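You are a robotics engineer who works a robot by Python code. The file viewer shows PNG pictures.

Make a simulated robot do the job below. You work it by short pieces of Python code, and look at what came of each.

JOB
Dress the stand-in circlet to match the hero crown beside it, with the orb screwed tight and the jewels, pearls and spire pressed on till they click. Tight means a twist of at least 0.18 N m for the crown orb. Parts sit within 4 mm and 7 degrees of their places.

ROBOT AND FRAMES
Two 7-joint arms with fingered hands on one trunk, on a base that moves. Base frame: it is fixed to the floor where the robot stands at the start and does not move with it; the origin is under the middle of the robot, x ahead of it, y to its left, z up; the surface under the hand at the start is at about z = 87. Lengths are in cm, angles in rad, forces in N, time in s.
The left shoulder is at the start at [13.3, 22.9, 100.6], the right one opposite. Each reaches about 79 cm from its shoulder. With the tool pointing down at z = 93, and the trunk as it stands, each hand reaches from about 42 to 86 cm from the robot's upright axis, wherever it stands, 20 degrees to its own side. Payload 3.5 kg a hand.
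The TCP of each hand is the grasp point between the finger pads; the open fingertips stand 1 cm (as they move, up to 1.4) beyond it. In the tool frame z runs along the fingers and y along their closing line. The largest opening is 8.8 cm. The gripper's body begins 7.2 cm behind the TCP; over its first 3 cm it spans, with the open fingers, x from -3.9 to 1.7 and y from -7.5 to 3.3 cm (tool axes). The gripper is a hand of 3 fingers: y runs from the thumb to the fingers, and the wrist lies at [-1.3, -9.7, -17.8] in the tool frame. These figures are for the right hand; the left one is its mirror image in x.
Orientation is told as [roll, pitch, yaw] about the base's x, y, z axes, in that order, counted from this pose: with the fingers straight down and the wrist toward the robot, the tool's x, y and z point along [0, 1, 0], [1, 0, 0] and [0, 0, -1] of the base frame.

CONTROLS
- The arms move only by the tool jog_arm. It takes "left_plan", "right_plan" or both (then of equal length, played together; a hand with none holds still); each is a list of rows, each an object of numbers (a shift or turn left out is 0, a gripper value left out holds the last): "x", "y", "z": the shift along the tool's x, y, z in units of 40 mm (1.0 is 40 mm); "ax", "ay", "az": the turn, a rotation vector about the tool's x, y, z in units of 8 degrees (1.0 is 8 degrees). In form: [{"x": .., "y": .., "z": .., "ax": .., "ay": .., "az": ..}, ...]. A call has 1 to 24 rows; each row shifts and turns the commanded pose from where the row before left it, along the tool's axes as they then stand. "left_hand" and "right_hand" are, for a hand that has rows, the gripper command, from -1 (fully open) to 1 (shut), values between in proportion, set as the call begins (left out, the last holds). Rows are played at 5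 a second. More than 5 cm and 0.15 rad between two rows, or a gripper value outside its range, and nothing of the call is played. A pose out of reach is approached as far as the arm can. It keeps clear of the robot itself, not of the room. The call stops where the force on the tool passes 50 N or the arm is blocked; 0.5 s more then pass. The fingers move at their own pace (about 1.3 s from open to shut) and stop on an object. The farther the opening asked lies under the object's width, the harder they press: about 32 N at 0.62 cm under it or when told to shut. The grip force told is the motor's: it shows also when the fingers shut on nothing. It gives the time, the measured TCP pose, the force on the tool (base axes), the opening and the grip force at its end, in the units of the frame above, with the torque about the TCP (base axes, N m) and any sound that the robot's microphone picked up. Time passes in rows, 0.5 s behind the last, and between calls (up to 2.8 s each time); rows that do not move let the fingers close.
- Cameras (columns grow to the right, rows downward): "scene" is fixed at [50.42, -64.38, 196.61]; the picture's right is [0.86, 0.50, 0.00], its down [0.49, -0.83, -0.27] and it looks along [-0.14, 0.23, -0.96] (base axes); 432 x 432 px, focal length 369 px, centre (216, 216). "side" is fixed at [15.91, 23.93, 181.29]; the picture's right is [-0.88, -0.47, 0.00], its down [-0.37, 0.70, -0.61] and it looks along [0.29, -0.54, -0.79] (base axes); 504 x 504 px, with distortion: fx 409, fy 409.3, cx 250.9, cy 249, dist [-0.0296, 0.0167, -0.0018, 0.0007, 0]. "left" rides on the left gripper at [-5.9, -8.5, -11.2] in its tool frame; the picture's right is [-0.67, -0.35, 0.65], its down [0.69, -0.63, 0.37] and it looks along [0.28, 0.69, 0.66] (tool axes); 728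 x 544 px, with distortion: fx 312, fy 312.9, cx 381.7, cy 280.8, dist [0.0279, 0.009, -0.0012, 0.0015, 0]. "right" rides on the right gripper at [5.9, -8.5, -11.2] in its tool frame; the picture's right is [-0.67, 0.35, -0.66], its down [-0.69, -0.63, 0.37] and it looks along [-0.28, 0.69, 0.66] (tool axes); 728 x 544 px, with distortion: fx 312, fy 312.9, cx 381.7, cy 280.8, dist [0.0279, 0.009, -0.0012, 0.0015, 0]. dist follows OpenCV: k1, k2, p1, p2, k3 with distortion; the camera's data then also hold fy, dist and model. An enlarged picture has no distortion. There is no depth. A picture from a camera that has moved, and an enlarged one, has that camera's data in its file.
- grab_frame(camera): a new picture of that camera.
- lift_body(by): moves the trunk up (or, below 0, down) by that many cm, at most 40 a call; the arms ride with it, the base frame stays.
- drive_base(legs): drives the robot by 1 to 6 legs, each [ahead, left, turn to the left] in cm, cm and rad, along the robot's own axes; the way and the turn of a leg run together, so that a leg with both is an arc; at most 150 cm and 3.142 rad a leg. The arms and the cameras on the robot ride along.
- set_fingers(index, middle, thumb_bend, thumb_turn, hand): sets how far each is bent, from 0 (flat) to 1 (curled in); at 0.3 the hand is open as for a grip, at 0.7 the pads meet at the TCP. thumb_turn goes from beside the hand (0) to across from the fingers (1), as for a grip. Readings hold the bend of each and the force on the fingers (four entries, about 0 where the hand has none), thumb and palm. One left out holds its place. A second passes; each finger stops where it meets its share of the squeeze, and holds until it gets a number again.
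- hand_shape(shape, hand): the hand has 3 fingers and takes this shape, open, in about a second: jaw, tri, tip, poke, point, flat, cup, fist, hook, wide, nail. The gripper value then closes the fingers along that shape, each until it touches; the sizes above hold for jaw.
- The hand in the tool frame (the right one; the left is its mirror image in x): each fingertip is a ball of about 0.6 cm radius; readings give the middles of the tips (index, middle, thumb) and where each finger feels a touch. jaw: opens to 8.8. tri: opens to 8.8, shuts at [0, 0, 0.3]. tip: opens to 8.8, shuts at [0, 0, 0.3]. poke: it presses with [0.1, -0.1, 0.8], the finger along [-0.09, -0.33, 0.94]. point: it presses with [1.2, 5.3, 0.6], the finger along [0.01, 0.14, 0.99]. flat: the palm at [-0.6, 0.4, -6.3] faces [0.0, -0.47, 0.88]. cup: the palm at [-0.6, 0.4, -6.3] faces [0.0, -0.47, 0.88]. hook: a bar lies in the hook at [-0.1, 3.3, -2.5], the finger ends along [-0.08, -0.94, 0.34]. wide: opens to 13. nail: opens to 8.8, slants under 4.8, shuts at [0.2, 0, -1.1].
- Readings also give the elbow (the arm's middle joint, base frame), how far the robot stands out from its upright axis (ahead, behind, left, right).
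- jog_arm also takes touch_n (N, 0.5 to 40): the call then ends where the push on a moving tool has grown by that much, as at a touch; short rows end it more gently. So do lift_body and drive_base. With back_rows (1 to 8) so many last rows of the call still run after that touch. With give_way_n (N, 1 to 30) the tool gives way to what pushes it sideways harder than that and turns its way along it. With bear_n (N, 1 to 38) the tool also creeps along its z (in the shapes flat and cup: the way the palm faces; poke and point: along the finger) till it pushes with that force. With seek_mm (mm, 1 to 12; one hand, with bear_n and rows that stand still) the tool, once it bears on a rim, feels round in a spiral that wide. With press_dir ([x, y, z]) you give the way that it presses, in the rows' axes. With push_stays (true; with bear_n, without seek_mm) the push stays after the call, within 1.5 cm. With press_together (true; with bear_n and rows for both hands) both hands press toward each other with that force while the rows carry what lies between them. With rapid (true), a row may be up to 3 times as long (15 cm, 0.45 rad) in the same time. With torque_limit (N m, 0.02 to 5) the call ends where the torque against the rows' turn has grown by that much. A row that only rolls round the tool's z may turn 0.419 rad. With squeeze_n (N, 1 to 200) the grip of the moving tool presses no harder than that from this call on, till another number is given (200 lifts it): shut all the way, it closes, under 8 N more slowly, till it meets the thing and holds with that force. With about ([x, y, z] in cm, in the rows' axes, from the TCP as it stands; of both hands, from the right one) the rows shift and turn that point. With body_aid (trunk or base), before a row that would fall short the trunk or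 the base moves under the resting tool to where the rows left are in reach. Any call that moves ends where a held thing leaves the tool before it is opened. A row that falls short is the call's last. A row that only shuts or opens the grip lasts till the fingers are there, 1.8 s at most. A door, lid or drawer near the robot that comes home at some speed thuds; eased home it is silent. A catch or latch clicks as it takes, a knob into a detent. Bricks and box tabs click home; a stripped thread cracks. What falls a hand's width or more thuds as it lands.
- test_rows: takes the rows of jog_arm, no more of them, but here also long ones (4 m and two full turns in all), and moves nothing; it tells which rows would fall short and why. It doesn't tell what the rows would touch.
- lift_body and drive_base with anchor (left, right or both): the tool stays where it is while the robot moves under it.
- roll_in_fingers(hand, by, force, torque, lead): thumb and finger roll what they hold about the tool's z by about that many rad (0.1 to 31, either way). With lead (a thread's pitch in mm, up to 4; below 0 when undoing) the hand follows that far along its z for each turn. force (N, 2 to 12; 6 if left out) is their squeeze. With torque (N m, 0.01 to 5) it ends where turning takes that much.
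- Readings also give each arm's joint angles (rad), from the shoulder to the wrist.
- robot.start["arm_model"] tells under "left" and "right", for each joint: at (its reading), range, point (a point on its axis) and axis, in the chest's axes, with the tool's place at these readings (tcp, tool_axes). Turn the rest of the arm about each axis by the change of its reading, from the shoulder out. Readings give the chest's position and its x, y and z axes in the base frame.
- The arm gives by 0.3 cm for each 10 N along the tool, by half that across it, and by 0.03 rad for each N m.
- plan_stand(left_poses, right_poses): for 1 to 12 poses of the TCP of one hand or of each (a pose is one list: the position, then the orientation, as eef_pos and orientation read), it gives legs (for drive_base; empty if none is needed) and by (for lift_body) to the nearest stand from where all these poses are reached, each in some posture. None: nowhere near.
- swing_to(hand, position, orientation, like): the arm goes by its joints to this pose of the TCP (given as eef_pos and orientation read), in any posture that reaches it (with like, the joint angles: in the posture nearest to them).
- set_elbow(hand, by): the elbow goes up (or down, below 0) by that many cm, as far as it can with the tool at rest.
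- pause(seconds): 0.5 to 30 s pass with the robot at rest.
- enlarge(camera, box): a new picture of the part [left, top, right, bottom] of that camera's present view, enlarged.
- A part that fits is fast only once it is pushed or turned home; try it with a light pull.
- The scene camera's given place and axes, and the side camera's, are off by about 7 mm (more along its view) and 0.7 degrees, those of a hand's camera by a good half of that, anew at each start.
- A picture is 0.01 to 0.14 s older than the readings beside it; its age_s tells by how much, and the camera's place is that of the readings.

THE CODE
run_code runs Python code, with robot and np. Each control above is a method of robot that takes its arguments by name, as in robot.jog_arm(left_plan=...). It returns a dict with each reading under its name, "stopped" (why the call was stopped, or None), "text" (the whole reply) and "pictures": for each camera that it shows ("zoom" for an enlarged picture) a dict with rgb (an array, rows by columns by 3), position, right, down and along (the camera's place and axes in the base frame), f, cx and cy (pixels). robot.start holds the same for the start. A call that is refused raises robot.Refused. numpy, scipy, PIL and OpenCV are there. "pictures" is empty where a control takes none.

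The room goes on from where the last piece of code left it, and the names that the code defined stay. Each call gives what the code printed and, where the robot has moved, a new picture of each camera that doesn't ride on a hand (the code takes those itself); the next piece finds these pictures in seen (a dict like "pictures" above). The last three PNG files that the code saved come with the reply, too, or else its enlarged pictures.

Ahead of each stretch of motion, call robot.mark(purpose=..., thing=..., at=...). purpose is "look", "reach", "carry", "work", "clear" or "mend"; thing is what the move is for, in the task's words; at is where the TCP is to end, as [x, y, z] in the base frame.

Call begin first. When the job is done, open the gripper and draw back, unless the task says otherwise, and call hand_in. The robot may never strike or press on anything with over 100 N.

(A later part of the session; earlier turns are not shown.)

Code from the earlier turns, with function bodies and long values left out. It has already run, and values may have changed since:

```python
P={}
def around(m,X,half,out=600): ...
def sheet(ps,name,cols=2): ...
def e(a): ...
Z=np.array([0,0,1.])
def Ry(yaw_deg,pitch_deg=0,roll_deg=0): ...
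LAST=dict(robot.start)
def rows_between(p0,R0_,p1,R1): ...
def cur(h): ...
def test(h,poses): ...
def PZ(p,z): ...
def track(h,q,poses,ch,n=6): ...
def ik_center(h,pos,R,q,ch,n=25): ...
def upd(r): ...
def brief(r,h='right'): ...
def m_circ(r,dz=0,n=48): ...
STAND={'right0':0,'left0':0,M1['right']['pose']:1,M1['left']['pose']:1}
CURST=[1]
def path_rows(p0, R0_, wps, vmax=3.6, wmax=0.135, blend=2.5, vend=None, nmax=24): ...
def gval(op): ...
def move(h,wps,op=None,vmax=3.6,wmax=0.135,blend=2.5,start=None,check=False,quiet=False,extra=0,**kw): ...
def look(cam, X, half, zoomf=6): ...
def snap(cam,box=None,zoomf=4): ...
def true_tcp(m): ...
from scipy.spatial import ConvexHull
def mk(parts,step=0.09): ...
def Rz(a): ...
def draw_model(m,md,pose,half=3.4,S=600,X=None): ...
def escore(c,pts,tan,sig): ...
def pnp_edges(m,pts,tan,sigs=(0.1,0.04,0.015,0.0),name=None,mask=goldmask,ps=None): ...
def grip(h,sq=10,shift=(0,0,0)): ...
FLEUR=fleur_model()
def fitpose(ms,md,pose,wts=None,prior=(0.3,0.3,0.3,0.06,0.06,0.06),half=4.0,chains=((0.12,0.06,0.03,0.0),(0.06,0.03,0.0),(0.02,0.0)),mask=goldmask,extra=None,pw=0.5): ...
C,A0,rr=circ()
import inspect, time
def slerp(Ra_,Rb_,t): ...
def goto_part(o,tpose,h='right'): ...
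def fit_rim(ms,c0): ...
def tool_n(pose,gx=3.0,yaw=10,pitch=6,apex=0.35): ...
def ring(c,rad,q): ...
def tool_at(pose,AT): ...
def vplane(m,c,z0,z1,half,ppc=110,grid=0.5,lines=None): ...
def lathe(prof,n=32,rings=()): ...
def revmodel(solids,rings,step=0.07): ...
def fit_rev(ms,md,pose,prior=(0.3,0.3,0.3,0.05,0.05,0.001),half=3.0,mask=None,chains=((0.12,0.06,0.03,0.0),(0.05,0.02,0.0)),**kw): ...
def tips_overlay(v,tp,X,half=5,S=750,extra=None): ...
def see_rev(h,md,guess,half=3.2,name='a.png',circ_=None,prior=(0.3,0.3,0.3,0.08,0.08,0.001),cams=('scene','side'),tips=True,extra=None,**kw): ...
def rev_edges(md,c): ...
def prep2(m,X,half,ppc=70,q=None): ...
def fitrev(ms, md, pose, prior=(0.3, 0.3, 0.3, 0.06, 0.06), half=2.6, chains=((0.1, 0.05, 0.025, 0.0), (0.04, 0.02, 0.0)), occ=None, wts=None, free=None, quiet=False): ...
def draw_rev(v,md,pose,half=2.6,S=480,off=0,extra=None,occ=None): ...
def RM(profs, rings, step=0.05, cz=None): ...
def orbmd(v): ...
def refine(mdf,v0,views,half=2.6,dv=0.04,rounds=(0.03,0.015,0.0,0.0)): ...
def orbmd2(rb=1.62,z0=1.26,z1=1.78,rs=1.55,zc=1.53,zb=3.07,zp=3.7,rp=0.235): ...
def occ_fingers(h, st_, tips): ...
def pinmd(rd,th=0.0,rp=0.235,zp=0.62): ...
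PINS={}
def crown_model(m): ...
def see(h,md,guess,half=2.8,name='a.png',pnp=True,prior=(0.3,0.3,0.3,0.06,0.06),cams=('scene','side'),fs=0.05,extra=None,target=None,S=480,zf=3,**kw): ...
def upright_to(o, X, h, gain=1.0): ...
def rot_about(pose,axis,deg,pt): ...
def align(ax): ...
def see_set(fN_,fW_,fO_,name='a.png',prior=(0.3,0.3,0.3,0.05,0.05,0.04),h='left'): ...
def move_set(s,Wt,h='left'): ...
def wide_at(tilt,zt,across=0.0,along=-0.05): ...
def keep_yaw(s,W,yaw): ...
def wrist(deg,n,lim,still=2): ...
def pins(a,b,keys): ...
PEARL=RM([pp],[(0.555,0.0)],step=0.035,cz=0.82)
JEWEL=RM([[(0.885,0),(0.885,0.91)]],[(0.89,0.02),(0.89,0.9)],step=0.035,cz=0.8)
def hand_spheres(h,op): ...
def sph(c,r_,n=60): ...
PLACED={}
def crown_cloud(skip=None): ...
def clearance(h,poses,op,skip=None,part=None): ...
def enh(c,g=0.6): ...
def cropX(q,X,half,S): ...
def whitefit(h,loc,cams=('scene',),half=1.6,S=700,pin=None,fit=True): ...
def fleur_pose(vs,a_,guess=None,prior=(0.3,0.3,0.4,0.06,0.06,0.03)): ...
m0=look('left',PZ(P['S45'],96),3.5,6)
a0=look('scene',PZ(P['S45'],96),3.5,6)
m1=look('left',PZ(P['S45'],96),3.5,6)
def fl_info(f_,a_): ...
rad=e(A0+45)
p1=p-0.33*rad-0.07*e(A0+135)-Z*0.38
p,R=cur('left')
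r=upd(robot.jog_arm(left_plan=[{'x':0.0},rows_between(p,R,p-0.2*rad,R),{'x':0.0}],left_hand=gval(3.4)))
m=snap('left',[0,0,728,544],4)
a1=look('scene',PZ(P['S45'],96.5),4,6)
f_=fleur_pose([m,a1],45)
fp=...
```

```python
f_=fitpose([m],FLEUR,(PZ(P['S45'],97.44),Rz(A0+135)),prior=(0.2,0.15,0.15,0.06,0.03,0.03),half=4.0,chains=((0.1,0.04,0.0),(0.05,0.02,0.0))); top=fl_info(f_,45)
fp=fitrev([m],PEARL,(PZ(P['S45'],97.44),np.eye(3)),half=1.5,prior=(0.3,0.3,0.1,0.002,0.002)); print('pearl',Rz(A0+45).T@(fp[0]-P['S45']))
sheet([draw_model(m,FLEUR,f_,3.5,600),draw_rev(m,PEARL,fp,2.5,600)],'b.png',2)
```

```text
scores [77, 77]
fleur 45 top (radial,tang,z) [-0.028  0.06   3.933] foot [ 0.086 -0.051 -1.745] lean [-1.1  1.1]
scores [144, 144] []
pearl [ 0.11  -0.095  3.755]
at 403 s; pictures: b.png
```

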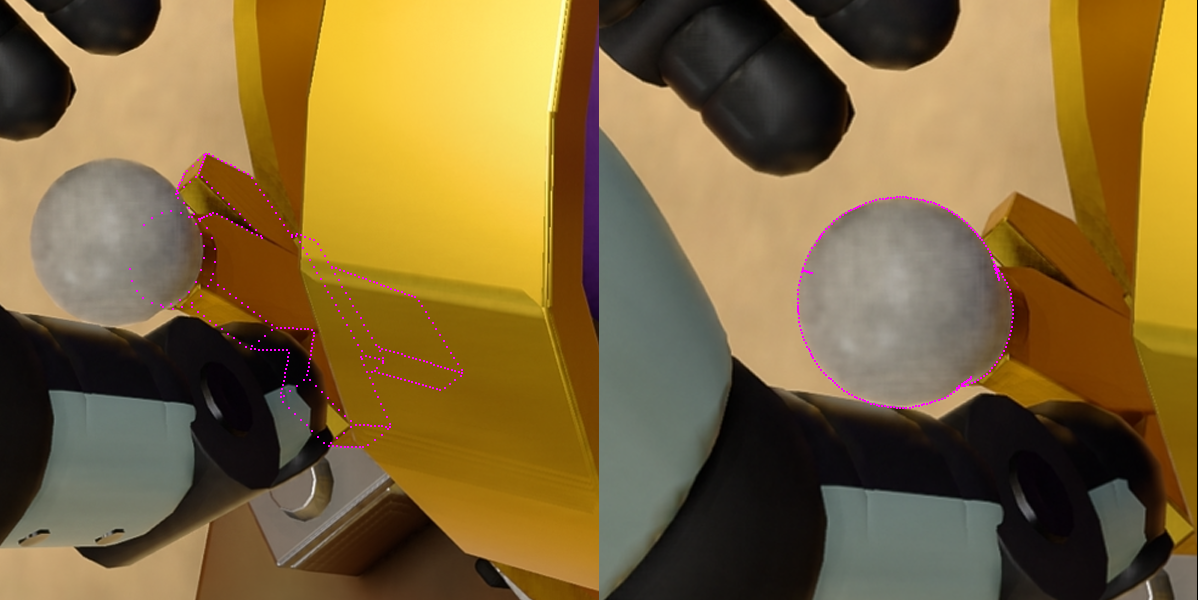

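```python
PLACED['p45']=1; PINS['p45']=f_[0]
def hs_tip(h,op):
    S_=hand_spheres('right',op); S_[:6,0]-=0.5*np.linspace(1,0.2,6)
    S_[6:12]=[[-0.7,-0.26,-4.1,0.7],[-0.8,0.7,-3.5,0.85],[-0.9,1.8,-3.3,0.9],[-0.95,2.8,-3.5,0.95],[-1,3.0,-4.5,1.0],[-1,2.8,-5.4,1.05]]
    if h=='left': S_[:,0]*=-1
    return S_
def clearance(h,poses,op,skip=None,part=None,T=None):
    T=T or crown_cloud(skip); S_=hs_tip(h,op); out=[]
    if part is not None: S_=np.vstack([S_,part])
    for p_,R_ in poses:
        d=T.query(S_[:,:3]@R_.T+p_)[0]-S_[:,3]; out.append((round(float(d.min()),1),int(d.argmin())))
    return out
ch=(np.array(LAST['chest position']),np.array(LAST['chest axes']).T); q0=np.array(LAST['right_joint angles'])
sv_=dict(PLACED); PLACED.update({k:1 for k in PINS})
for k in ('g-','g+','r+','r-','p135','p225','p315'):
    X=PINS[k]+Z*1.3; T=crown_cloud(k); out=[]
    for yaw in (-30,-15,0,15,30,45,60,75,90,105):
        t=test('right',[(X+Z*10,Ry(yaw)),(X,Ry(yaw))])['text']; c=clearance('right',[(X,Ry(yaw))],2.6,T=T)[0]
        b_=ik_center('right',X,Ry(yaw),track('right',q0,[(X+Z*8,Ry(yaw)),(X,Ry(yaw))],ch,5)[-1][0],ch,6)
        out.append('%d:%s %.1f m%.2f'%(yaw,'ok' if 'every row' in t else 'NO',c[0],b_[1] if b_ else -1))
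    print(k,' | '.join(out))
PLACED.clear(); PLACED.update(sv_)
for k in ('G1','G2b','R1','R2','pA','pB','pC','spire'):
    X=PZ(P[k],88); out=[]
    for yaw in (-45,-30,-15,0,15,30,45,60,75):
        t=test('right',[(X+Z*10,Ry(yaw)),(X,Ry(yaw))])['text']; b_=ik_center('right',X,Ry(yaw),track('right',q0,[(X+Z*8,Ry(yaw)),(X,Ry(yaw))],ch,5)[-1][0],ch,6)
        out.append('%d:%s m%.2f'%(yaw,'ok' if 'every row' in t else 'NO',b_[1] if b_ else -1))
    print(k,' | '.join(out))
```

```text
g- -30:ok 0.7 m0.03 | -15:ok 0.8 m0.36 | 0:ok 0.7 m0.38 | 15:ok 0.6 m0.36 | 30:ok 0.4 m0.37 | 45:ok 0.2 m0.41 | 60:ok -0.2 m0.47 | 75:ok -0.3 m0.57 | 90:ok -0.0 m0.67 | 105:ok 0.3 m0.79
g+ -30:ok 0.7 m0.10 | -15:ok 0.8 m0.37 | 0:ok 0.7 m0.64 | 15:ok 0.6 m0.63 | 30:ok 0.4 m0.62 | 45:ok 0.3 m0.64 | 60:ok -0.1 m0.70 | 75:NO -0.2 m0.79 | 90:NO -0.1 m0.86 | 105:ok 0.3 m0.83
r+ -30:NO -0.1 m0.16 | -15:ok -0.2 m0.49 | 0:ok -0.0 m0.64 | 15:ok 0.4 m0.61 | 30:ok 0.6 m0.61 | 45:ok 0.8 m0.66 | 60:ok 0.8 m0.73 | 75:ok 0.8 m0.83 | 90:ok 0.8 m0.95 | 105:ok 0.8 m0.79
r- -30:NO 0.1 m0.14 | -15:ok -0.1 m0.06 | 0:ok 0.2 m0.40 | 15:ok 0.4 m0.36 | 30:ok 0.6 m0.35 | 45:ok 0.8 m0.37 | 60:ok 0.8 m0.42 | 75:ok 0.8 m0.50 | 90:ok 0.8 m0.60 | 105:ok 0.8 m0.71
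p135 -30:NO 0.8 m0.12 | -15:ok 0.8 m0.22 | 0:ok 1.1 m0.56 | 15:ok 1.2 m0.62 | 30:ok 1.6 m0.59 | 45:ok 1.5 m0.60 | 60:ok 0.9 m0.64 | 75:ok 0.3 m0.71 | 90:ok 0.2 m0.80 | 105:ok 0.7 m0.77
p225 -30:NO 0.9 m0.22 | -15:NO 0.9 m0.23 | 0:ok 1.1 m0.28 | 15:ok 1.3 m0.24 | 30:ok 1.5 m0.24 | 45:ok 1.1 m0.27 | 60:ok 1.1 m0.33 | 75:ok 1.1 m0.40 | 90:ok 1.3 m0.49 | 105:ok 1.4 m0.59
p315 -30:ok 0.4 m0.47 | -15:ok 0.7 m0.64 | 0:ok 0.9 m0.60 | 15:ok 1.5 m0.59 | 30:ok 1.8 m0.61 | 45:ok 1.3 m0.66 | 60:ok 1.0 m0.75 | 75:ok 0.9 m0.85 | 90:ok 1.0 m0.98 | 105:ok 1.2 m0.80
G1 -45:NO m0.24 | -30:NO m0.24 | -15:NO m0.26 | 0:ok m0.31 | 15:ok m0.37 | 30:ok m0.43 | 45:ok m0.48 | 60:ok m0.58 | 75:ok m0.65
G2b -45:ok m0.91 | -30:ok m0.87 | -15:ok m0.87 | 0:ok m0.90 | 15:ok m0.96 | 30:ok m1.05 | 45:ok m1.16 | 60:ok m0.93 | 75:ok m0.79
R1 -45:ok m0.44 | -30:ok m0.44 | -15:ok m0.40 | 0:ok m0.40 | 15:ok m0.46 | 30:ok m0.78 | 45:ok m0.57 | 60:ok m0.53 | 75:ok m0.48
R2 -45:ok m1.14 | -30:ok m1.17 | -15:ok m1.23 | 0:ok m1.14 | 15:ok m0.95 | 30:ok m0.78 | 45:ok m0.46 | 60:NO m-1.00 | 75:NO m-1.00
pA -45:NO m0.25 | -30:NO m0.23 | -15:NO m0.23 | 0:NO m0.25 | 15:ok m0.28 | 30:ok m0.34 | 45:ok m0.40 | 60:ok m0.47 | 75:ok m0.54
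pB -45:ok m0.55 | -30:ok m0.53 | -15:ok m0.54 | 0:ok m0.57 | 15:ok m0.63 | 30:ok m0.71 | 45:ok m0.80 | 60:ok m0.91 | 75:ok m0.79
pC -45:ok m0.56 | -30:ok m0.57 | -15:ok m0.61 | 0:ok m0.67 | 15:ok m0.74 | 30:ok m0.84 | 45:ok m0.83 | 60:ok m0.69 | 75:ok m0.60
spire -45:ok m0.52 | -30:ok m0.68 | -15:ok m0.72 | 0:ok m0.67 | 15:ok m0.50 | 30:ok m-1.00 | 45:NO m-1.00 | 60:NO m-1.00 | 75:NO m-1.00
at 403 s; pictures: scene, side
```

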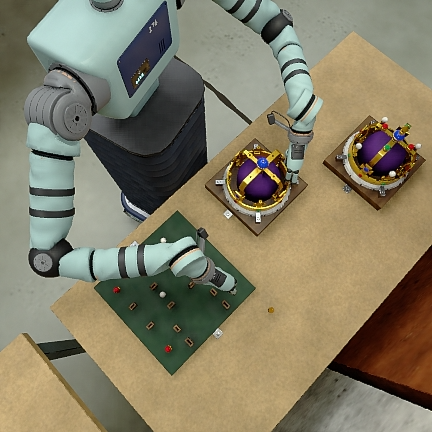

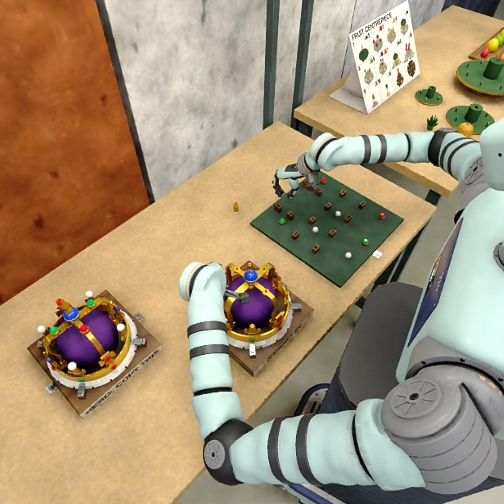

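```python
MAT=86.88
a=look('scene',P['G2b'],2.5,6); b=look('side',P['G2b'],2.5,6); m=look('right',P['G2b']-Z*0.8,2,6)
fJ=fitrev([m,a,b],JEWEL,(PZ(P['G2b'],MAT),np.eye(3)),prior=(0.3,0.3,0.02,0.002,0.002),half=1.6,free=[(0,0.15)]); print(fJ[0])
sheet([draw_rev(v,JEWEL,fJ,1.5,400,off=o_) for v,o_ in zip((m,a,b),fitrev.offs)],'b.png',3)
GZ=0.52; GY=-0.08
def grip_tcp(base,R_,hgt): return base+Z*hgt-R_@np.array([0,GY,GZ])
robot.mark(purpose='reach',thing='green jewel',at=[float(x) for x in fJ[0]+Z*1.2])
r=upd(robot.hand_shape(shape='tip',hand='right'))
p,R=cur('left'); wl=[(p+Z*3.5,R),(p+np.array([0,7,8]),slerp(R,Ry(-30),0.3)),(np.array([44,14,105.]),Ry(-30))]
rl,pl=path_rows(p,R,wl,3.4,0.135,2.5); print([c for c in clearance('left',pl,3.4,'p45')])
p,R=cur('right'); hov=grip_tcp(fJ[0],Ry(0),0.8)+Z*3.2-Z*0.15
rr,_=path_rows(p,R,[(hov,Ry(0))],1.2); n=max(len(rl),len(rr))
robot.mark(purpose='clear',thing='pearl',at=[44,14,105.])
r=upd(robot.jog_arm(left_plan=rl+[{'x':0.0}]*(n-len(rl)),right_plan=rr+[{'x':0.0}]*(n-len(rr)),right_hand=gval(3.1))); brief(r,'left'); brief(r); print(r['right_fingertips'])
o=see('right',JEWEL,fJ,half=1.7,pnp=False,fs=0.15,prior=(0.1,0.1,0.02,0.002,0.002),zf=4,S=400)
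```

```text
scores [498, 498] [[-0.01, 0.02, 0.01]]
[ 46.924 -54.23   86.866]
[(1.8, 15), (2.3, 13), (3.7, 12), (6.3, 0), (7.7, 0), (9.6, 0), (12.0, 1), (13.6, 0), (13.4, 0), (13.6, 0), (14.2, 1), (14.8, 4), (15.2, 4)]
t 408.1 stopped: None | pos [44.13, 14.1, 104.7] rpy [ -0.23   0.   -30.25] F [0.4, 0.6, -0.1] T [0.04, -0.02, 0.0] open 3.2 grip 0.0
    left joints allow a turn about the tool's z of : [2.094, -1.745]
    right joints allow a turn about the tool's z of : [2.443, -4.538]
t 408.1 stopped: None | pos [46.85, -54.2, 91.25] rpy [0.   0.23 0.17] F [-0.6, -0.3, 0.6] T [-0.01, 0.03, 0.02] open 3.16 grip 0.0
    left joints allow a turn about the tool's z of : [2.094, -1.745]
    right joints allow a turn about the tool's z of : [2.443, -4.538]
[[-0.04, 2.15, 0.31], [-0.7, -0.36, -3.97], [0.02, -2.15, 0.18]]
scores [468, 468] [[0.06, -0.03, -0.07]]
part [ 46.922 -54.235  86.868] tilt deg [-0.   0.1] | in tool [ 0.041 -0.004  4.405] tilt [ 0.  -0.2] | st-cur [ 0.089 -0.071  0.023]
   tips from part (tool x,y; height) [[-0.08, 2.15, 3.87], [-0.74, -0.36, 8.16], [-0.02, -2.15, 4.01]]
at 408 s; pictures: scene, side, b.png, a.png
```

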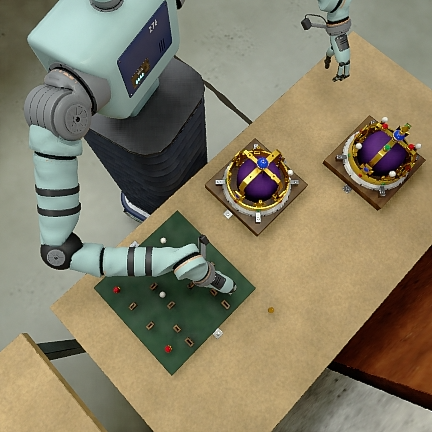

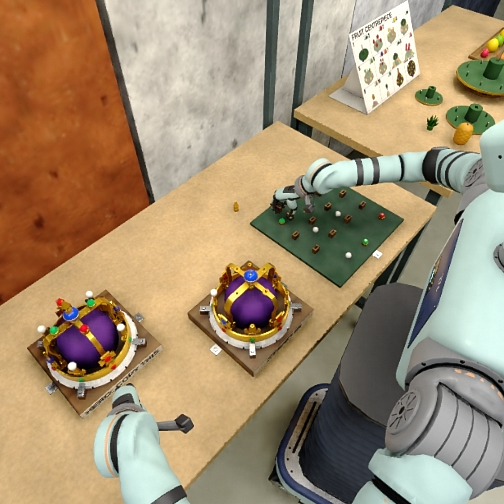

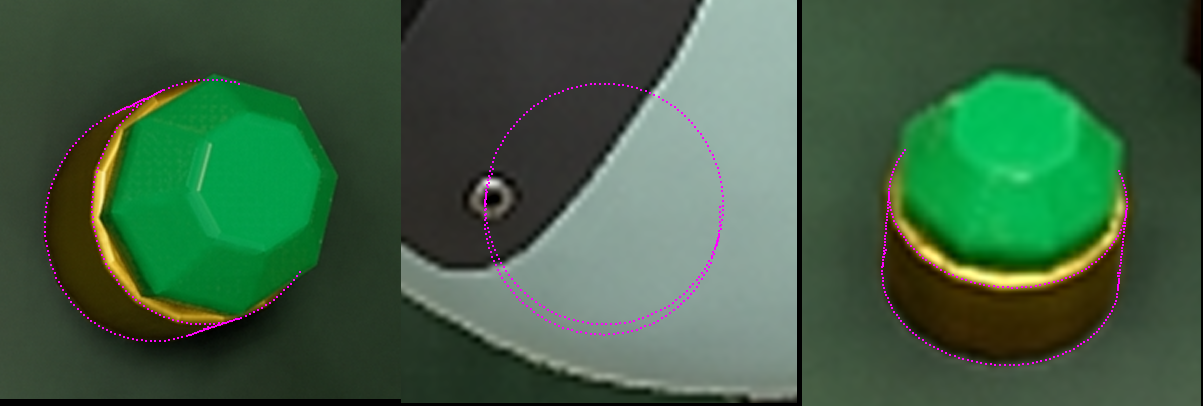

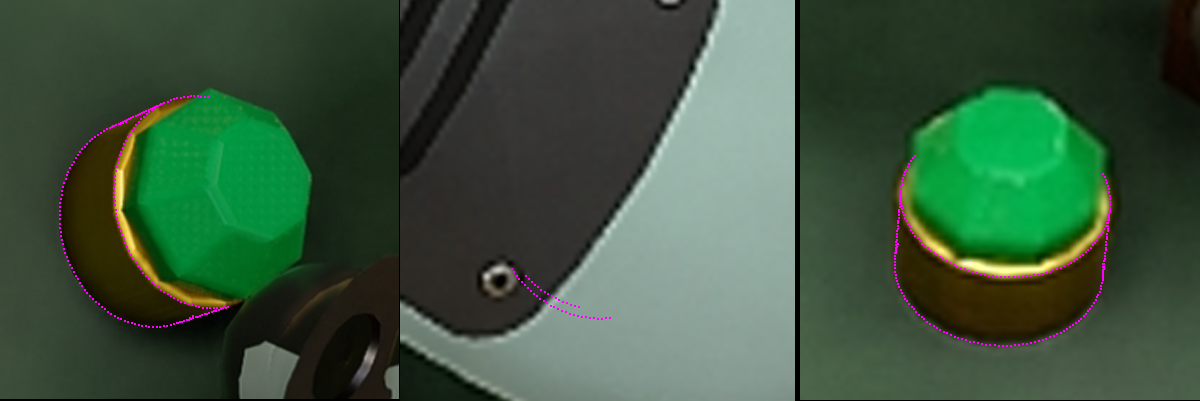

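```python
src=inspect.getsource(fitrev)
src=src.replace("pr=np.r_[prior,[s for i,s in free for _ in range(3)]]; sc=np.minimum(np.r_[[0.1]*3,[0.05]*2,[0.1]*(3*len(free))],pr)","pr=np.r_[prior,[s for i,s in free for _ in range(3)],[md['yaw']] if 'yaw' in md else []]; sc=np.minimum(np.r_[[0.1]*3,[0.05]*2,[0.1]*(3*len(free)),[0.12] if 'yaw' in md else []],pr)")
src=src.replace("R=R0_@Rot.from_rotvec([x[3],x[4],0]).as_matrix()","R=R0_@Rot.from_rotvec([x[3],x[4],0]).as_matrix()@(Rz(np.degrees(x[-1])) if 'yaw' in md else np.eye(3))")
exec(src)
def jewelmd(R1=0.875,z1=1.21,R2=0.49,z2=1.7):
    md=RM([[(0.885,0),(0.885,0.91)]],[(0.89,0.02),(0.885,0.9)],step=0.035,cz=0.85)
    t=np.arange(8)*np.pi/4; A=np.stack([R1*np.cos(t),R1*np.sin(t),0*t+z1],1); B=np.stack([R2*np.cos(t),R2*np.sin(t),0*t+z2],1); A0_=A*[0.98,0.98,0]+[0,0,0.92]
    Vv=np.vstack([A,B,A0_]); E=[(i,(i+1)%8) for i in range(8)]+[(8+i,8+(i+1)%8) for i in range(8)]+[(i,8+i) for i in range(8)]
    g=mk([dict(V=Vv,E=E,H=ConvexHull(Vv).equations)],step=0.035)
    md['pts']=np.vstack([md['pts'],g['pts']]); md['tan']=np.vstack([md['tan'],g['tan']]); md['parts']+=g['parts']; md['yaw']=0.2; return md
JEWEL=jewelmd()
def jewel_yaw(vs,base,offs=None):
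    cs=[prep2(v,base+Z*0.85,1.6) for v in vs]; offs=offs or [0]*len(vs); best=[]
    for y in np.arange(0,45,2.5):
        R_=Rz(y); s_=0
        for c,of in zip(cs,offs):
            a_,t_=rev_edges(JEWEL,R_.T@(c['position']-base)); s_+=escore(c,a_@R_.T+base-of,t_@R_.T,0.02)
        best.append((s_,y))
    return Rz(max(best)[1])
Rj=jewel_yaw([o['vs'][0],o['vs'][2]],o['f'][0],[np.array([0.06,-0.03,-0.07]),0])
fJ=fitrev([o['vs'][0],o['vs'][2]],JEWEL,(o['f'][0],Rj),prior=(0.1,0.1,0.1,0.06,0.06),half=1.6,free=[(0,0.15)]); print(fJ[0],np.degrees(fJ[1][:2,2]))
sheet([draw_rev(v,JEWEL,fJ,1.5,450,off=o_) for v,o_ in zip((o['vs'][0],o['vs'][2]),fitrev.offs)],'b.png',3)
fJ=(o['f'][0],Rz(np.degrees(np.arctan2(fJ[1][1,0],fJ[1][0,0]))))
p,R=cur('right'); tgt=grip_tcp(fJ[0],R,0.84)+(p-o['st'][0])
r=move('right',[(tgt,R)],vmax=1.1); print(r.get('right_touch'))
o=see('right',JEWEL,fJ,half=2.6,pnp=False,fs=0.15,cams=('side',),prior=(0.1,0.1,0.02,0.002,0.002),zf=4,S=500)
```

```text
scores [906, 906] [[0.13, -0.04, -0.15]]
[ 46.922 -54.199  86.941] [-0.891  0.648]
t 409.4 stopped: None | pos [46.92, -54.11, 88.14] rpy [0.   0.34 0.17] F [0.1, 0.8, 0.1] T [0.01, 0.0, -0.02] open 3.16 grip 0.0
    right joints allow a turn about the tool's z of : [2.443, -2.094]
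   rows 5 err [ 0.005  0.054 -0.064] deg [-0.    0.11 -0.  ] q [0.316, 0.899, -0.6, 1.637, 0.803, -1.016, 0.944] tips [[-0.04, 2.15, 0.31], [-0.7, -0.36, -3.97], [0.02, -2.15, 0.18]]
None
scores [758, 758] [[0.12, -0.14, -0.13]]
part [ 46.924 -54.249  86.875] tilt deg [-0.1  0.1] | in tool [ 0.004 -0.223  1.203] tilt [ 0.2 -0.2] | st-cur [ 0.229 -0.143 -0.062]
   tips from part (tool x,y; height) [[-0.04, 2.37, 0.67], [-0.7, -0.14, 4.95], [0.02, -1.93, 0.81]]
at 409 s; pictures: scene, side, b.png, a.png
```

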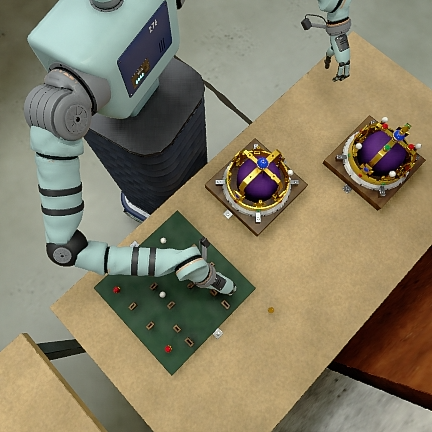

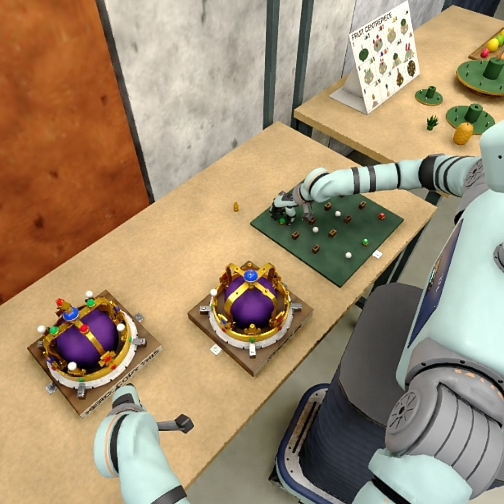

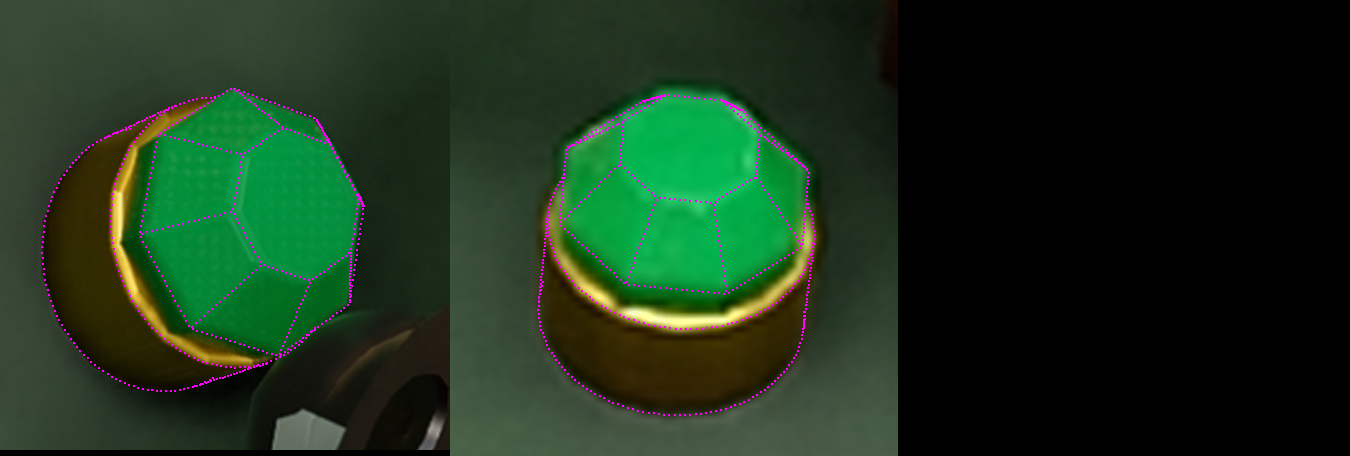

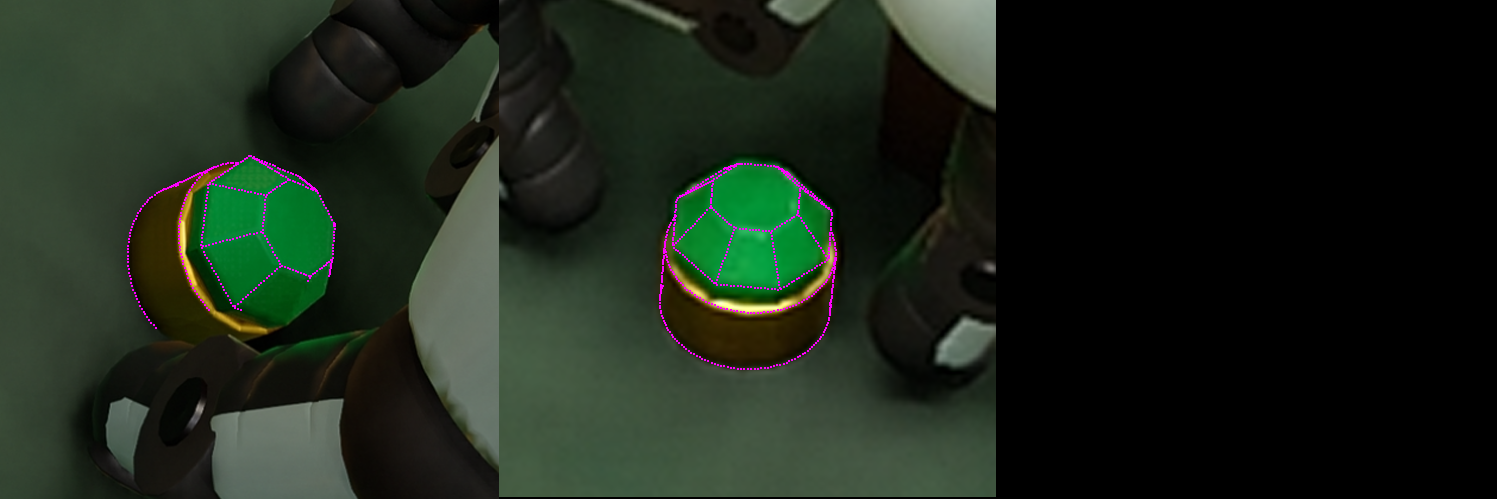

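```python
def scale_md(md,k):
    md=dict(md); md['pts']=md['pts']*k; md['profs']=[[(r_*k,z*k) for r_,z in pr_] for pr_ in md['profs']]; md['parts']=[dict(H=s_['H']*[1,1,1,k]) for s_ in md['parts']]; md['cz']*=k; return md
JEWEL=scale_md(jewelmd(),1.013)
r=grip('right',sq=15,shift=(-0.05,-0.05,0))
o=see('right',JEWEL,fJ,half=2.0,pnp=False,fs=0.1,cams=('side',),prior=(0.2,0.2,0.1,0.06,0.06),zf=4,S=450,name='b.png')
def carry(h,o,key,yaw,hover=1.15,thing='',op=1.6,via=None,**kw):
    p,R=cur(h); Rt=Ry(yaw); T_=o['tool']; dp=p-o['st'][0]; dp=np.clip(dp,-0.1,0.1)*0+np.array([0,0,-0.1])
    tgt=PINS[key]+Z*hover-Rt@T_[0]+dp; d=PZ(p-tgt,0); d/=np.linalg.norm(d)
    zt=max(tgt[2]+3.0,via or 0)
    wps=[(p+Z*4,R),(PZ(p*0.7+tgt*0.3,(zt+p[2])/2+4),slerp(R,Rt,0.35)),(PZ(tgt+d*7,zt+0.8),Rt),(PZ(tgt,zt-0.6),Rt),(tgt,Rt)]
    rows,poses=path_rows(p,R,wps,3.4,0.135,2.5); cl=clearance(h,poses,op,key,[T_[0][0],T_[0][1],T_[0][2]-0.8,1.0]); print(len(rows),[c[0] for c in cl])
    if min(c[0] for c in cl)<0.7: raise RuntimeError('clearance %s'%cl)
    robot.mark(purpose='carry',thing=thing,at=[float(x) for x in tgt-Z*hover])
    r=move(h,wps,vmax=3.4,blend=2.5,check=True,**kw); print(r[h+'_finger forces'],r.get(h+'_touch')); return r
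ok=r['right_gripper_force']>5 and np.abs(np.degrees(o['f'][1][:2,2])).max()<5
if ok:
    r=carry('right',o,'g+',0,thing='green jewel',via=110.8)
    o=see('right',JEWEL,o['tool'],half=2.2,target=PINS['g+'],extra=m_circ(0.11,0.63,16)[0]+PINS['g+'],prior=(0.2,0.2,0.2,0.08,0.08),zf=4,S=500)
```

```text
grip: F None [-0.5, 0.0, 1.0] open 1.35 grip 14.9 ff [12.7, 0.1, 0.0, 0.0, 13.1, 0.0] touch [[0.01, 0.7, 0.38], None, [0.03, -0.9, 0.23]] tips [[0.03, 1.14, 0.28], [-0.67, -0.34, -4.36], [-0.05, -1.35, 0.19]] None
scores [581, 581] [[-0.01, 0.01, -0.03]]
part [ 47.014 -54.229  86.924] tilt deg [0.2 1. ] | in tool [ 0.006 -0.049  1.407] tilt [1.  0.1] | st-cur [ 0.046 -0.044 -0.019]
   tips from part (tool x,y; height) [[0.02, 1.19, 0.91], [-0.68, -0.29, 5.53], [-0.06, -1.3, 0.99]] 
18 [15.4, 15.8, 15.1, 13.9, 13.3, 13.3, 13.0, 11.1, 8.9, 7.2, 6.3, 5.7, 4.4, 3.1, 3.3, 2.9, 2.0, 1.0]
t 415.6 stopped: None | pos [41.63, -17.39, 105.25] rpy [-0.17 -0.34  0.11] F [-0.5, -1.0, -0.2] T [0.04, -0.01, -0.03] open 1.22 grip 15.1
    right_touch : [[-0.01, 0.88, 0.33], None, [0.0, -0.79, 0.21]]
    right joints allow a turn about the tool's z of : [0.349, -3.491]
   rows 18 err [0.064 0.165 0.069] deg [-0.17 -0.34  0.11] q [0.967, 0.267, -1.014, 1.869, 1.185, -2.293, 2.168] tips [[0.03, 1.14, 0.28], [-0.76, -0.22, -4.9], [0.03, -1.23, 0.12]]
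[13.3, 0.0, 0.1, 0.0, 12.9, 0.1] [[-0.01, 0.88, 0.33], None, [0.0, -0.79, 0.21]]
pnp [ 0.033 -0.03   0.014] [-0.2  1.   0.4] n 2116 score 901
scores [712, 712] [[-0.0, -0.02, -0.01]]
part [ 41.59  -17.5   103.788] tilt deg [1.5 0.4] | in tool [ 0.027 -0.016  1.517] tilt [0.3 1.8] | st-cur [-0.034 -0.135  0.055]
   tips from part (tool x,y; height) [[0.0, 1.16, 1.05], [-0.79, -0.2, 6.18], [0.0, -1.21, 1.14]] OFF [0.072 0.048 1.065]
at 416 s; pictures: scene, side, b.png, a.png
```

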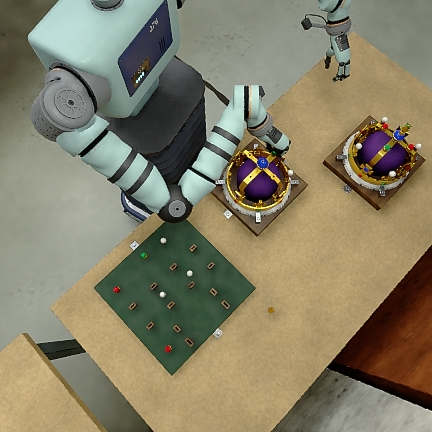

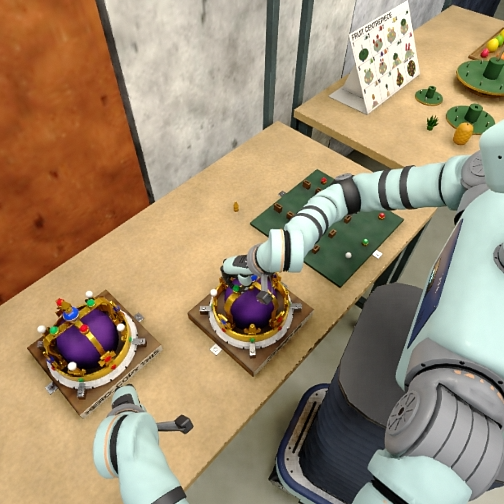

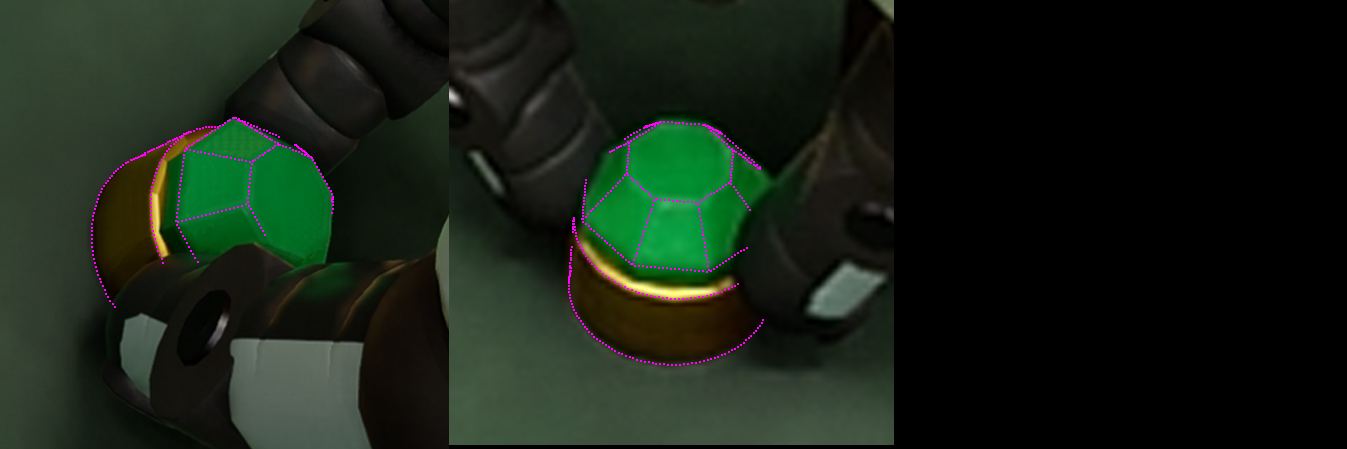

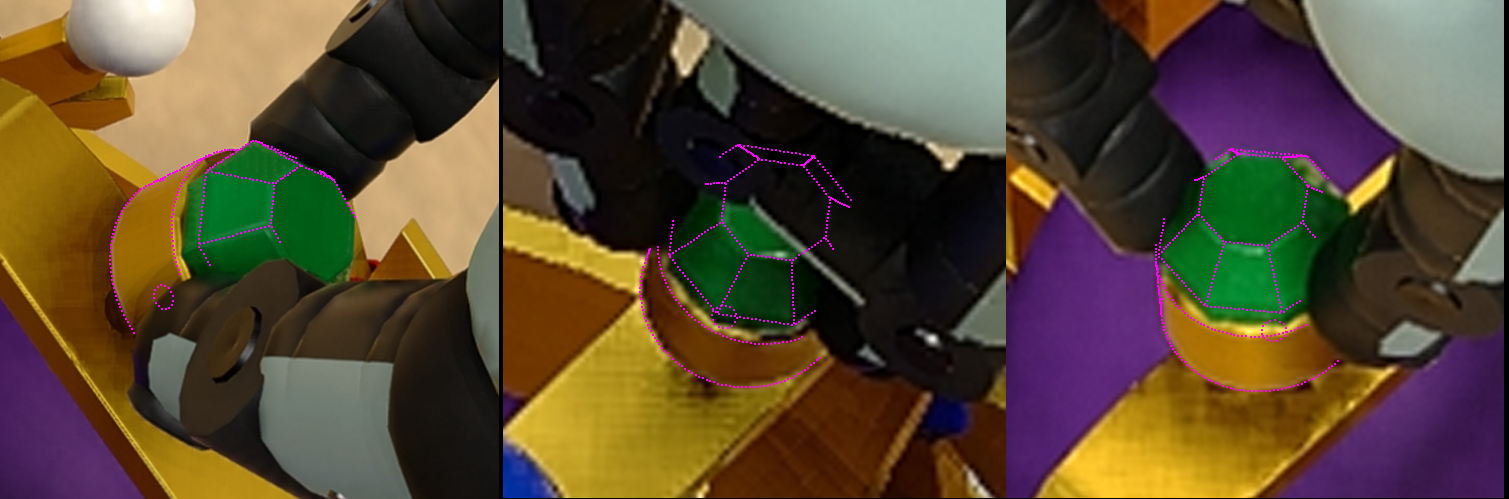

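```python
def press(h,o,key,thing,F=5,n=7,drop=None):
    p,R=cur(h); off=o['f'][0]-PINS[key]
    robot.mark(purpose='work',thing=thing,at=[float(x) for x in p-off])
    d=np.array([-off[0],-off[1],-max(0,off[2]-0.85)])
    r=upd(robot.jog_arm(**{h+'_plan':[rows_between(p,R,p+d,R)]+[{'x':0.0}]*n},bear_n=F)); brief(r,h); print('sank',p[2]-cur(h)[0][2],'of',off[2],r[h+'_finger forces'],r[h+'_fingertips']); return r
r=press('right',o,'g+','green jewel')
o=see('right',JEWEL,o['tool'],half=2.2,target=PINS['g+'],prior=(0.2,0.2,0.2,0.08,0.08),zf=4,S=500)
```

```text
t 417.3 stopped: None | pos [41.48, -17.52, 104.01] rpy [ 0.   -0.46  0.11] F [0.9, 1.9, 4.9] T [0.02, -0.05, 0.04] open 1.22 grip 14.9
    left_mean force : [-0.13, -0.05, 0.1]
    right_mean force : [0.4, 0.48, 1.31]
    right_touch : [[0.03, 0.89, 0.41], None, [-0.03, -0.87, 0.22]]
    right joints allow a turn about the tool's z of : [0.349, -5.585]
    heard : snap
sank 1.2399999999999949 of 1.0645104976488966 [14.2, 0.2, 0.0, 0.0, 13.7, 0.0] [[0.16, 1.0, 0.43], [-0.76, -0.22, -4.9], [0.03, -1.23, 0.12]]
pnp [ 0.028 -0.019  0.134] [1.3 0.8 1.3] n 2112 score 845
scores [662, 663] [[-0.0, -0.01, -0.01]]
part [ 41.54  -17.529 102.745] tilt deg [-0.  0.] | in tool [0.049 0.025 1.502] tilt [0.  0.5] | st-cur [ 0.022 -0.058  0.237]
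   tips from part (tool x,y; height) [[0.11, 0.98, 0.86], [-0.81, -0.24, 6.18], [-0.02, -1.25, 1.15]] OFF [0.023 0.02  0.021]
at 417 s; pictures: scene, side, a.png
```

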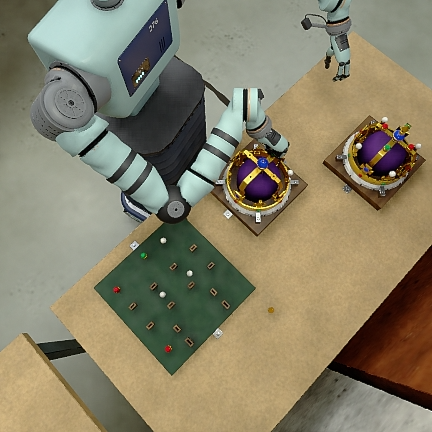

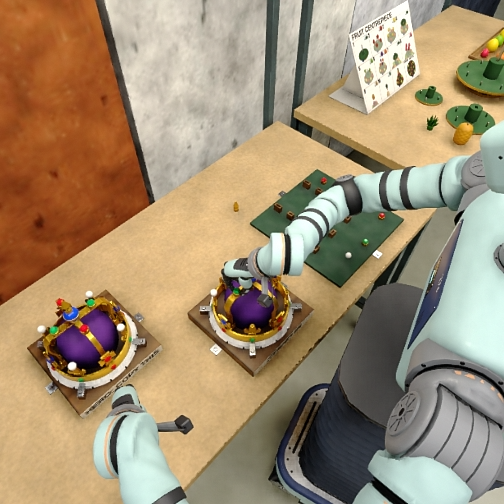

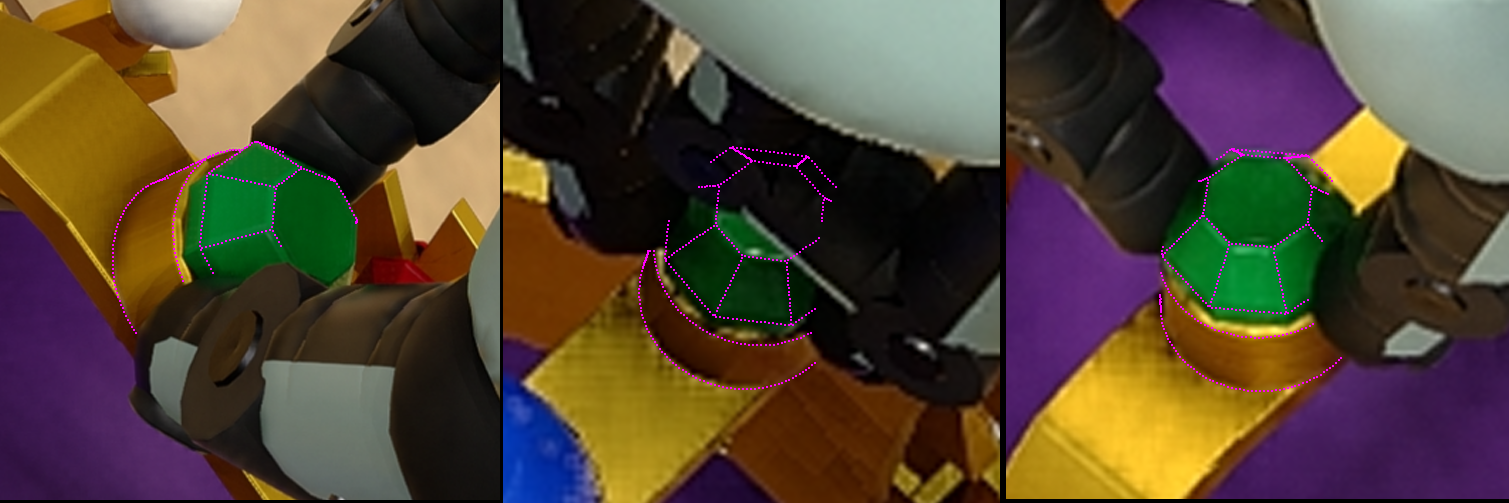

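```python
def pull(h,d=0.36):
    p,R=cur(h); r=upd(robot.jog_arm(**{h+'_plan':[rows_between(p,R,p+Z*d/2,R)]*2+[{'x':0.0}]*4})); print('pull: rose',cur(h)[0][2]-p[2],'F',r[h+'_mean force'],r[h+'_ft_force'],'open',r[h+'_opening'],'heard',r.get('heard')); return r
r=pull('right')
o=see('right',JEWEL,o['tool'],half=2.2,target=PINS['g+'],prior=(0.2,0.2,0.2,0.08,0.08),zf=4,S=500)
```

```text
pull: rose 0.3199999999999932 F [0.11, -0.48, -2.45] [-0.3, 0.2, -3.1] open 1.18 heard None
pnp [ 0.014  0.154 -0.14 ] [-6.4 -0.7 -5.6] n 2111 score 789
scores [620, 619] [[-0.01, -0.1, 0.05]]
part [ 41.522 -17.629 102.825] tilt deg [ 0.  -0.1] | in tool [ 0.04  -0.011  1.538] tilt [-0.6  0.5] | st-cur [ 0.01  -0.125  0.033]
   tips from part (tool x,y; height) [[0.12, 1.01, 0.9], [-0.8, -0.21, 6.22], [-0.01, -1.22, 1.19]] OFF [ 0.005 -0.081  0.101]
at 419 s; pictures: scene, side, a.png
```

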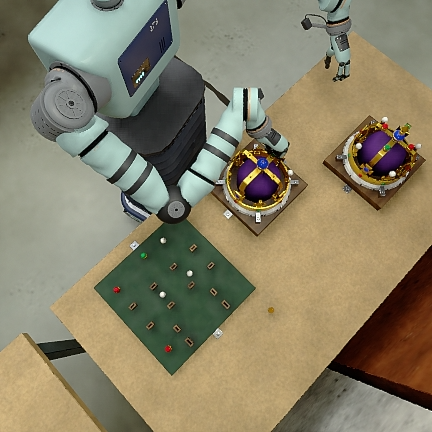

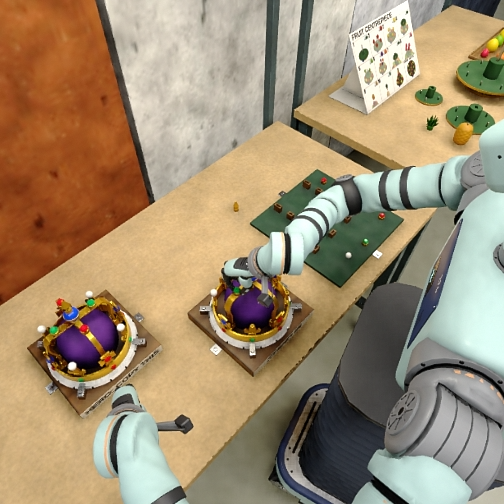

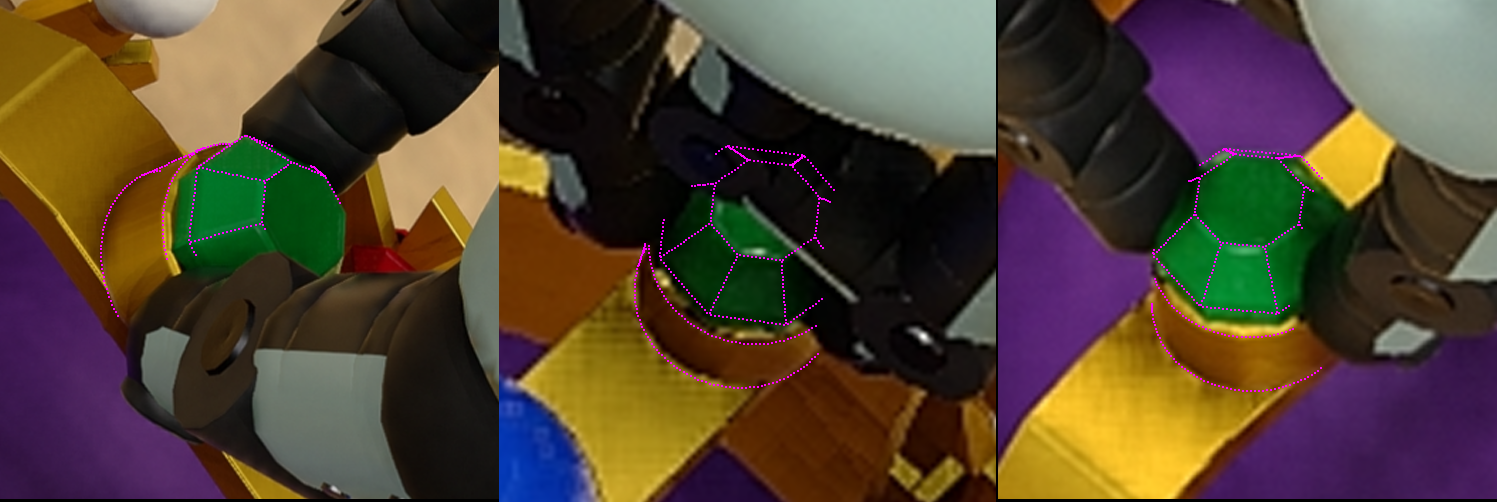

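```python
PLACED['g+']=1
def locate(md,key,z0=MAT,name='b.png'):
    X=PZ(P[key],z0); vs=[look(c,X+Z*0.8,2.6,6) for c in ('scene','side')]
    md0=dict(md); R0=np.eye(3)
    if md is JEWEL:
        f_=fitrev(vs,scale_md(RM([[(0.885,0),(0.885,0.91)]],[(0.89,0.02),(0.885,0.9)],step=0.035,cz=0.85),1.013),(X,R0),prior=(0.3,0.3,0.02,0.002,0.002),half=1.6,quiet=True); X=f_[0]; R0=jewel_yaw(vs,X)
    f_=fitrev(vs,md,(X,R0),prior=(0.3,0.3,0.02,0.002,0.002),half=max(1.6,md['cz']+0.6)); print(key,f_[0],'moved',(f_[0]-P[key])[:2])
    return f_,[draw_rev(v,md,f_,max(1.6,md['cz']+0.6),330) for v in vs]
def leave_and_hover(h,key,base,yaw,hgt,thing_old,thing,op=3.0,via=110.8,down=0.12,up=3.2):
    p,R=cur(h); Rt=Ry(yaw); hov=grip_tcp(base,Rt,hgt)+Z*(up-0.1); d=PZ(hov-p,0); d/=np.linalg.norm(d)
    zt=max(p[2]+3.5,via)
    wps=[(PZ(p,zt-0.5),R),(PZ(p+d*9,zt+0.5),slerp(R,Rt,0.2)),(PZ(hov-d*7,hov[2]+8),slerp(R,Rt,0.9)),(hov+Z*2.5,Rt),(hov,Rt)]
    rows,poses=path_rows(p,R,wps,3.5,0.135,2.5); cl=clearance(h,poses,op,key); print(len(rows),[c[0] for c in cl])
    if min(c[0] for c in cl)<0.55: raise RuntimeError('clearance %s'%cl)
    t=robot.test_rows(**{h+'_plan':rows[:24]})['text']
    if 'every row' not in t: raise RuntimeError(t)
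    robot.mark(purpose='clear',thing=thing_old,at=[float(x) for x in PZ(p,zt)])
    r=upd(robot.jog_arm(**{h+'_plan':[rows_between(p,R,p-Z*down,R)],h+'_hand':gval(op)})); print('released',r[h+'_opening'],r[h+'_finger forces'],r.get('heard'))
    robot.mark(purpose='reach',thing=thing,at=[float(x) for x in hov-Z*up])
    r=move(h,wps,vmax=3.5,blend=2.5); return r
fJ,ims=locate(JEWEL,'G1'); sheet(ims,'b.png',2)
r=leave_and_hover('right','g+',fJ[0],20,0.8,'green jewel','green jewel')
o=see('right',JEWEL,fJ,half=1.7,pnp=False,fs=0.15,prior=(0.1,0.1,0.02,0.002,0.002),zf=4,S=400)
```

```text
scores [1029, 1029] []
G1 [ 22.001 -58.489  86.912] moved [-0.09   0.051]
19 [2.2, 3.4, 4.0, 3.2, 4.2, 5.8, 6.0, 6.6, 8.2, 10.4, 12.8, 15.2, 17.6, 20.2, 22.6, 24.9, 27.3, 28.0, 28.0]
Traceback (most recent call last):
  File "code180", line 22, in <module>
    r=leave_and_hover('right','g+',fJ[0],20,0.8,'green jewel','green jewel')
  File "code180", line 16, in leave_and_hover
    if 'every row' not in t: raise RuntimeError(t)
                             ^^^^^^^^^^^^^^^^^^^^^
RuntimeError: right hand would fall short: row 9, 10, 11, 12, 13, 14, 15, 16, 17 (row 9: joint 4 at its end (1 is at the shoulder); short by 0.8 cm and 0.0 rad; another posture of the arm reaches the last pose; with body_aid the robot looks for a place from which the rows are in reach)
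right fingertips at the last pose, as now bent (base frame): [[22.9, -57.9, 91.1], [22.0, -59.1, 96.3], [20.8, -58.8, 91.2]]
at 419 s; pictures: scene, side, b.png
```

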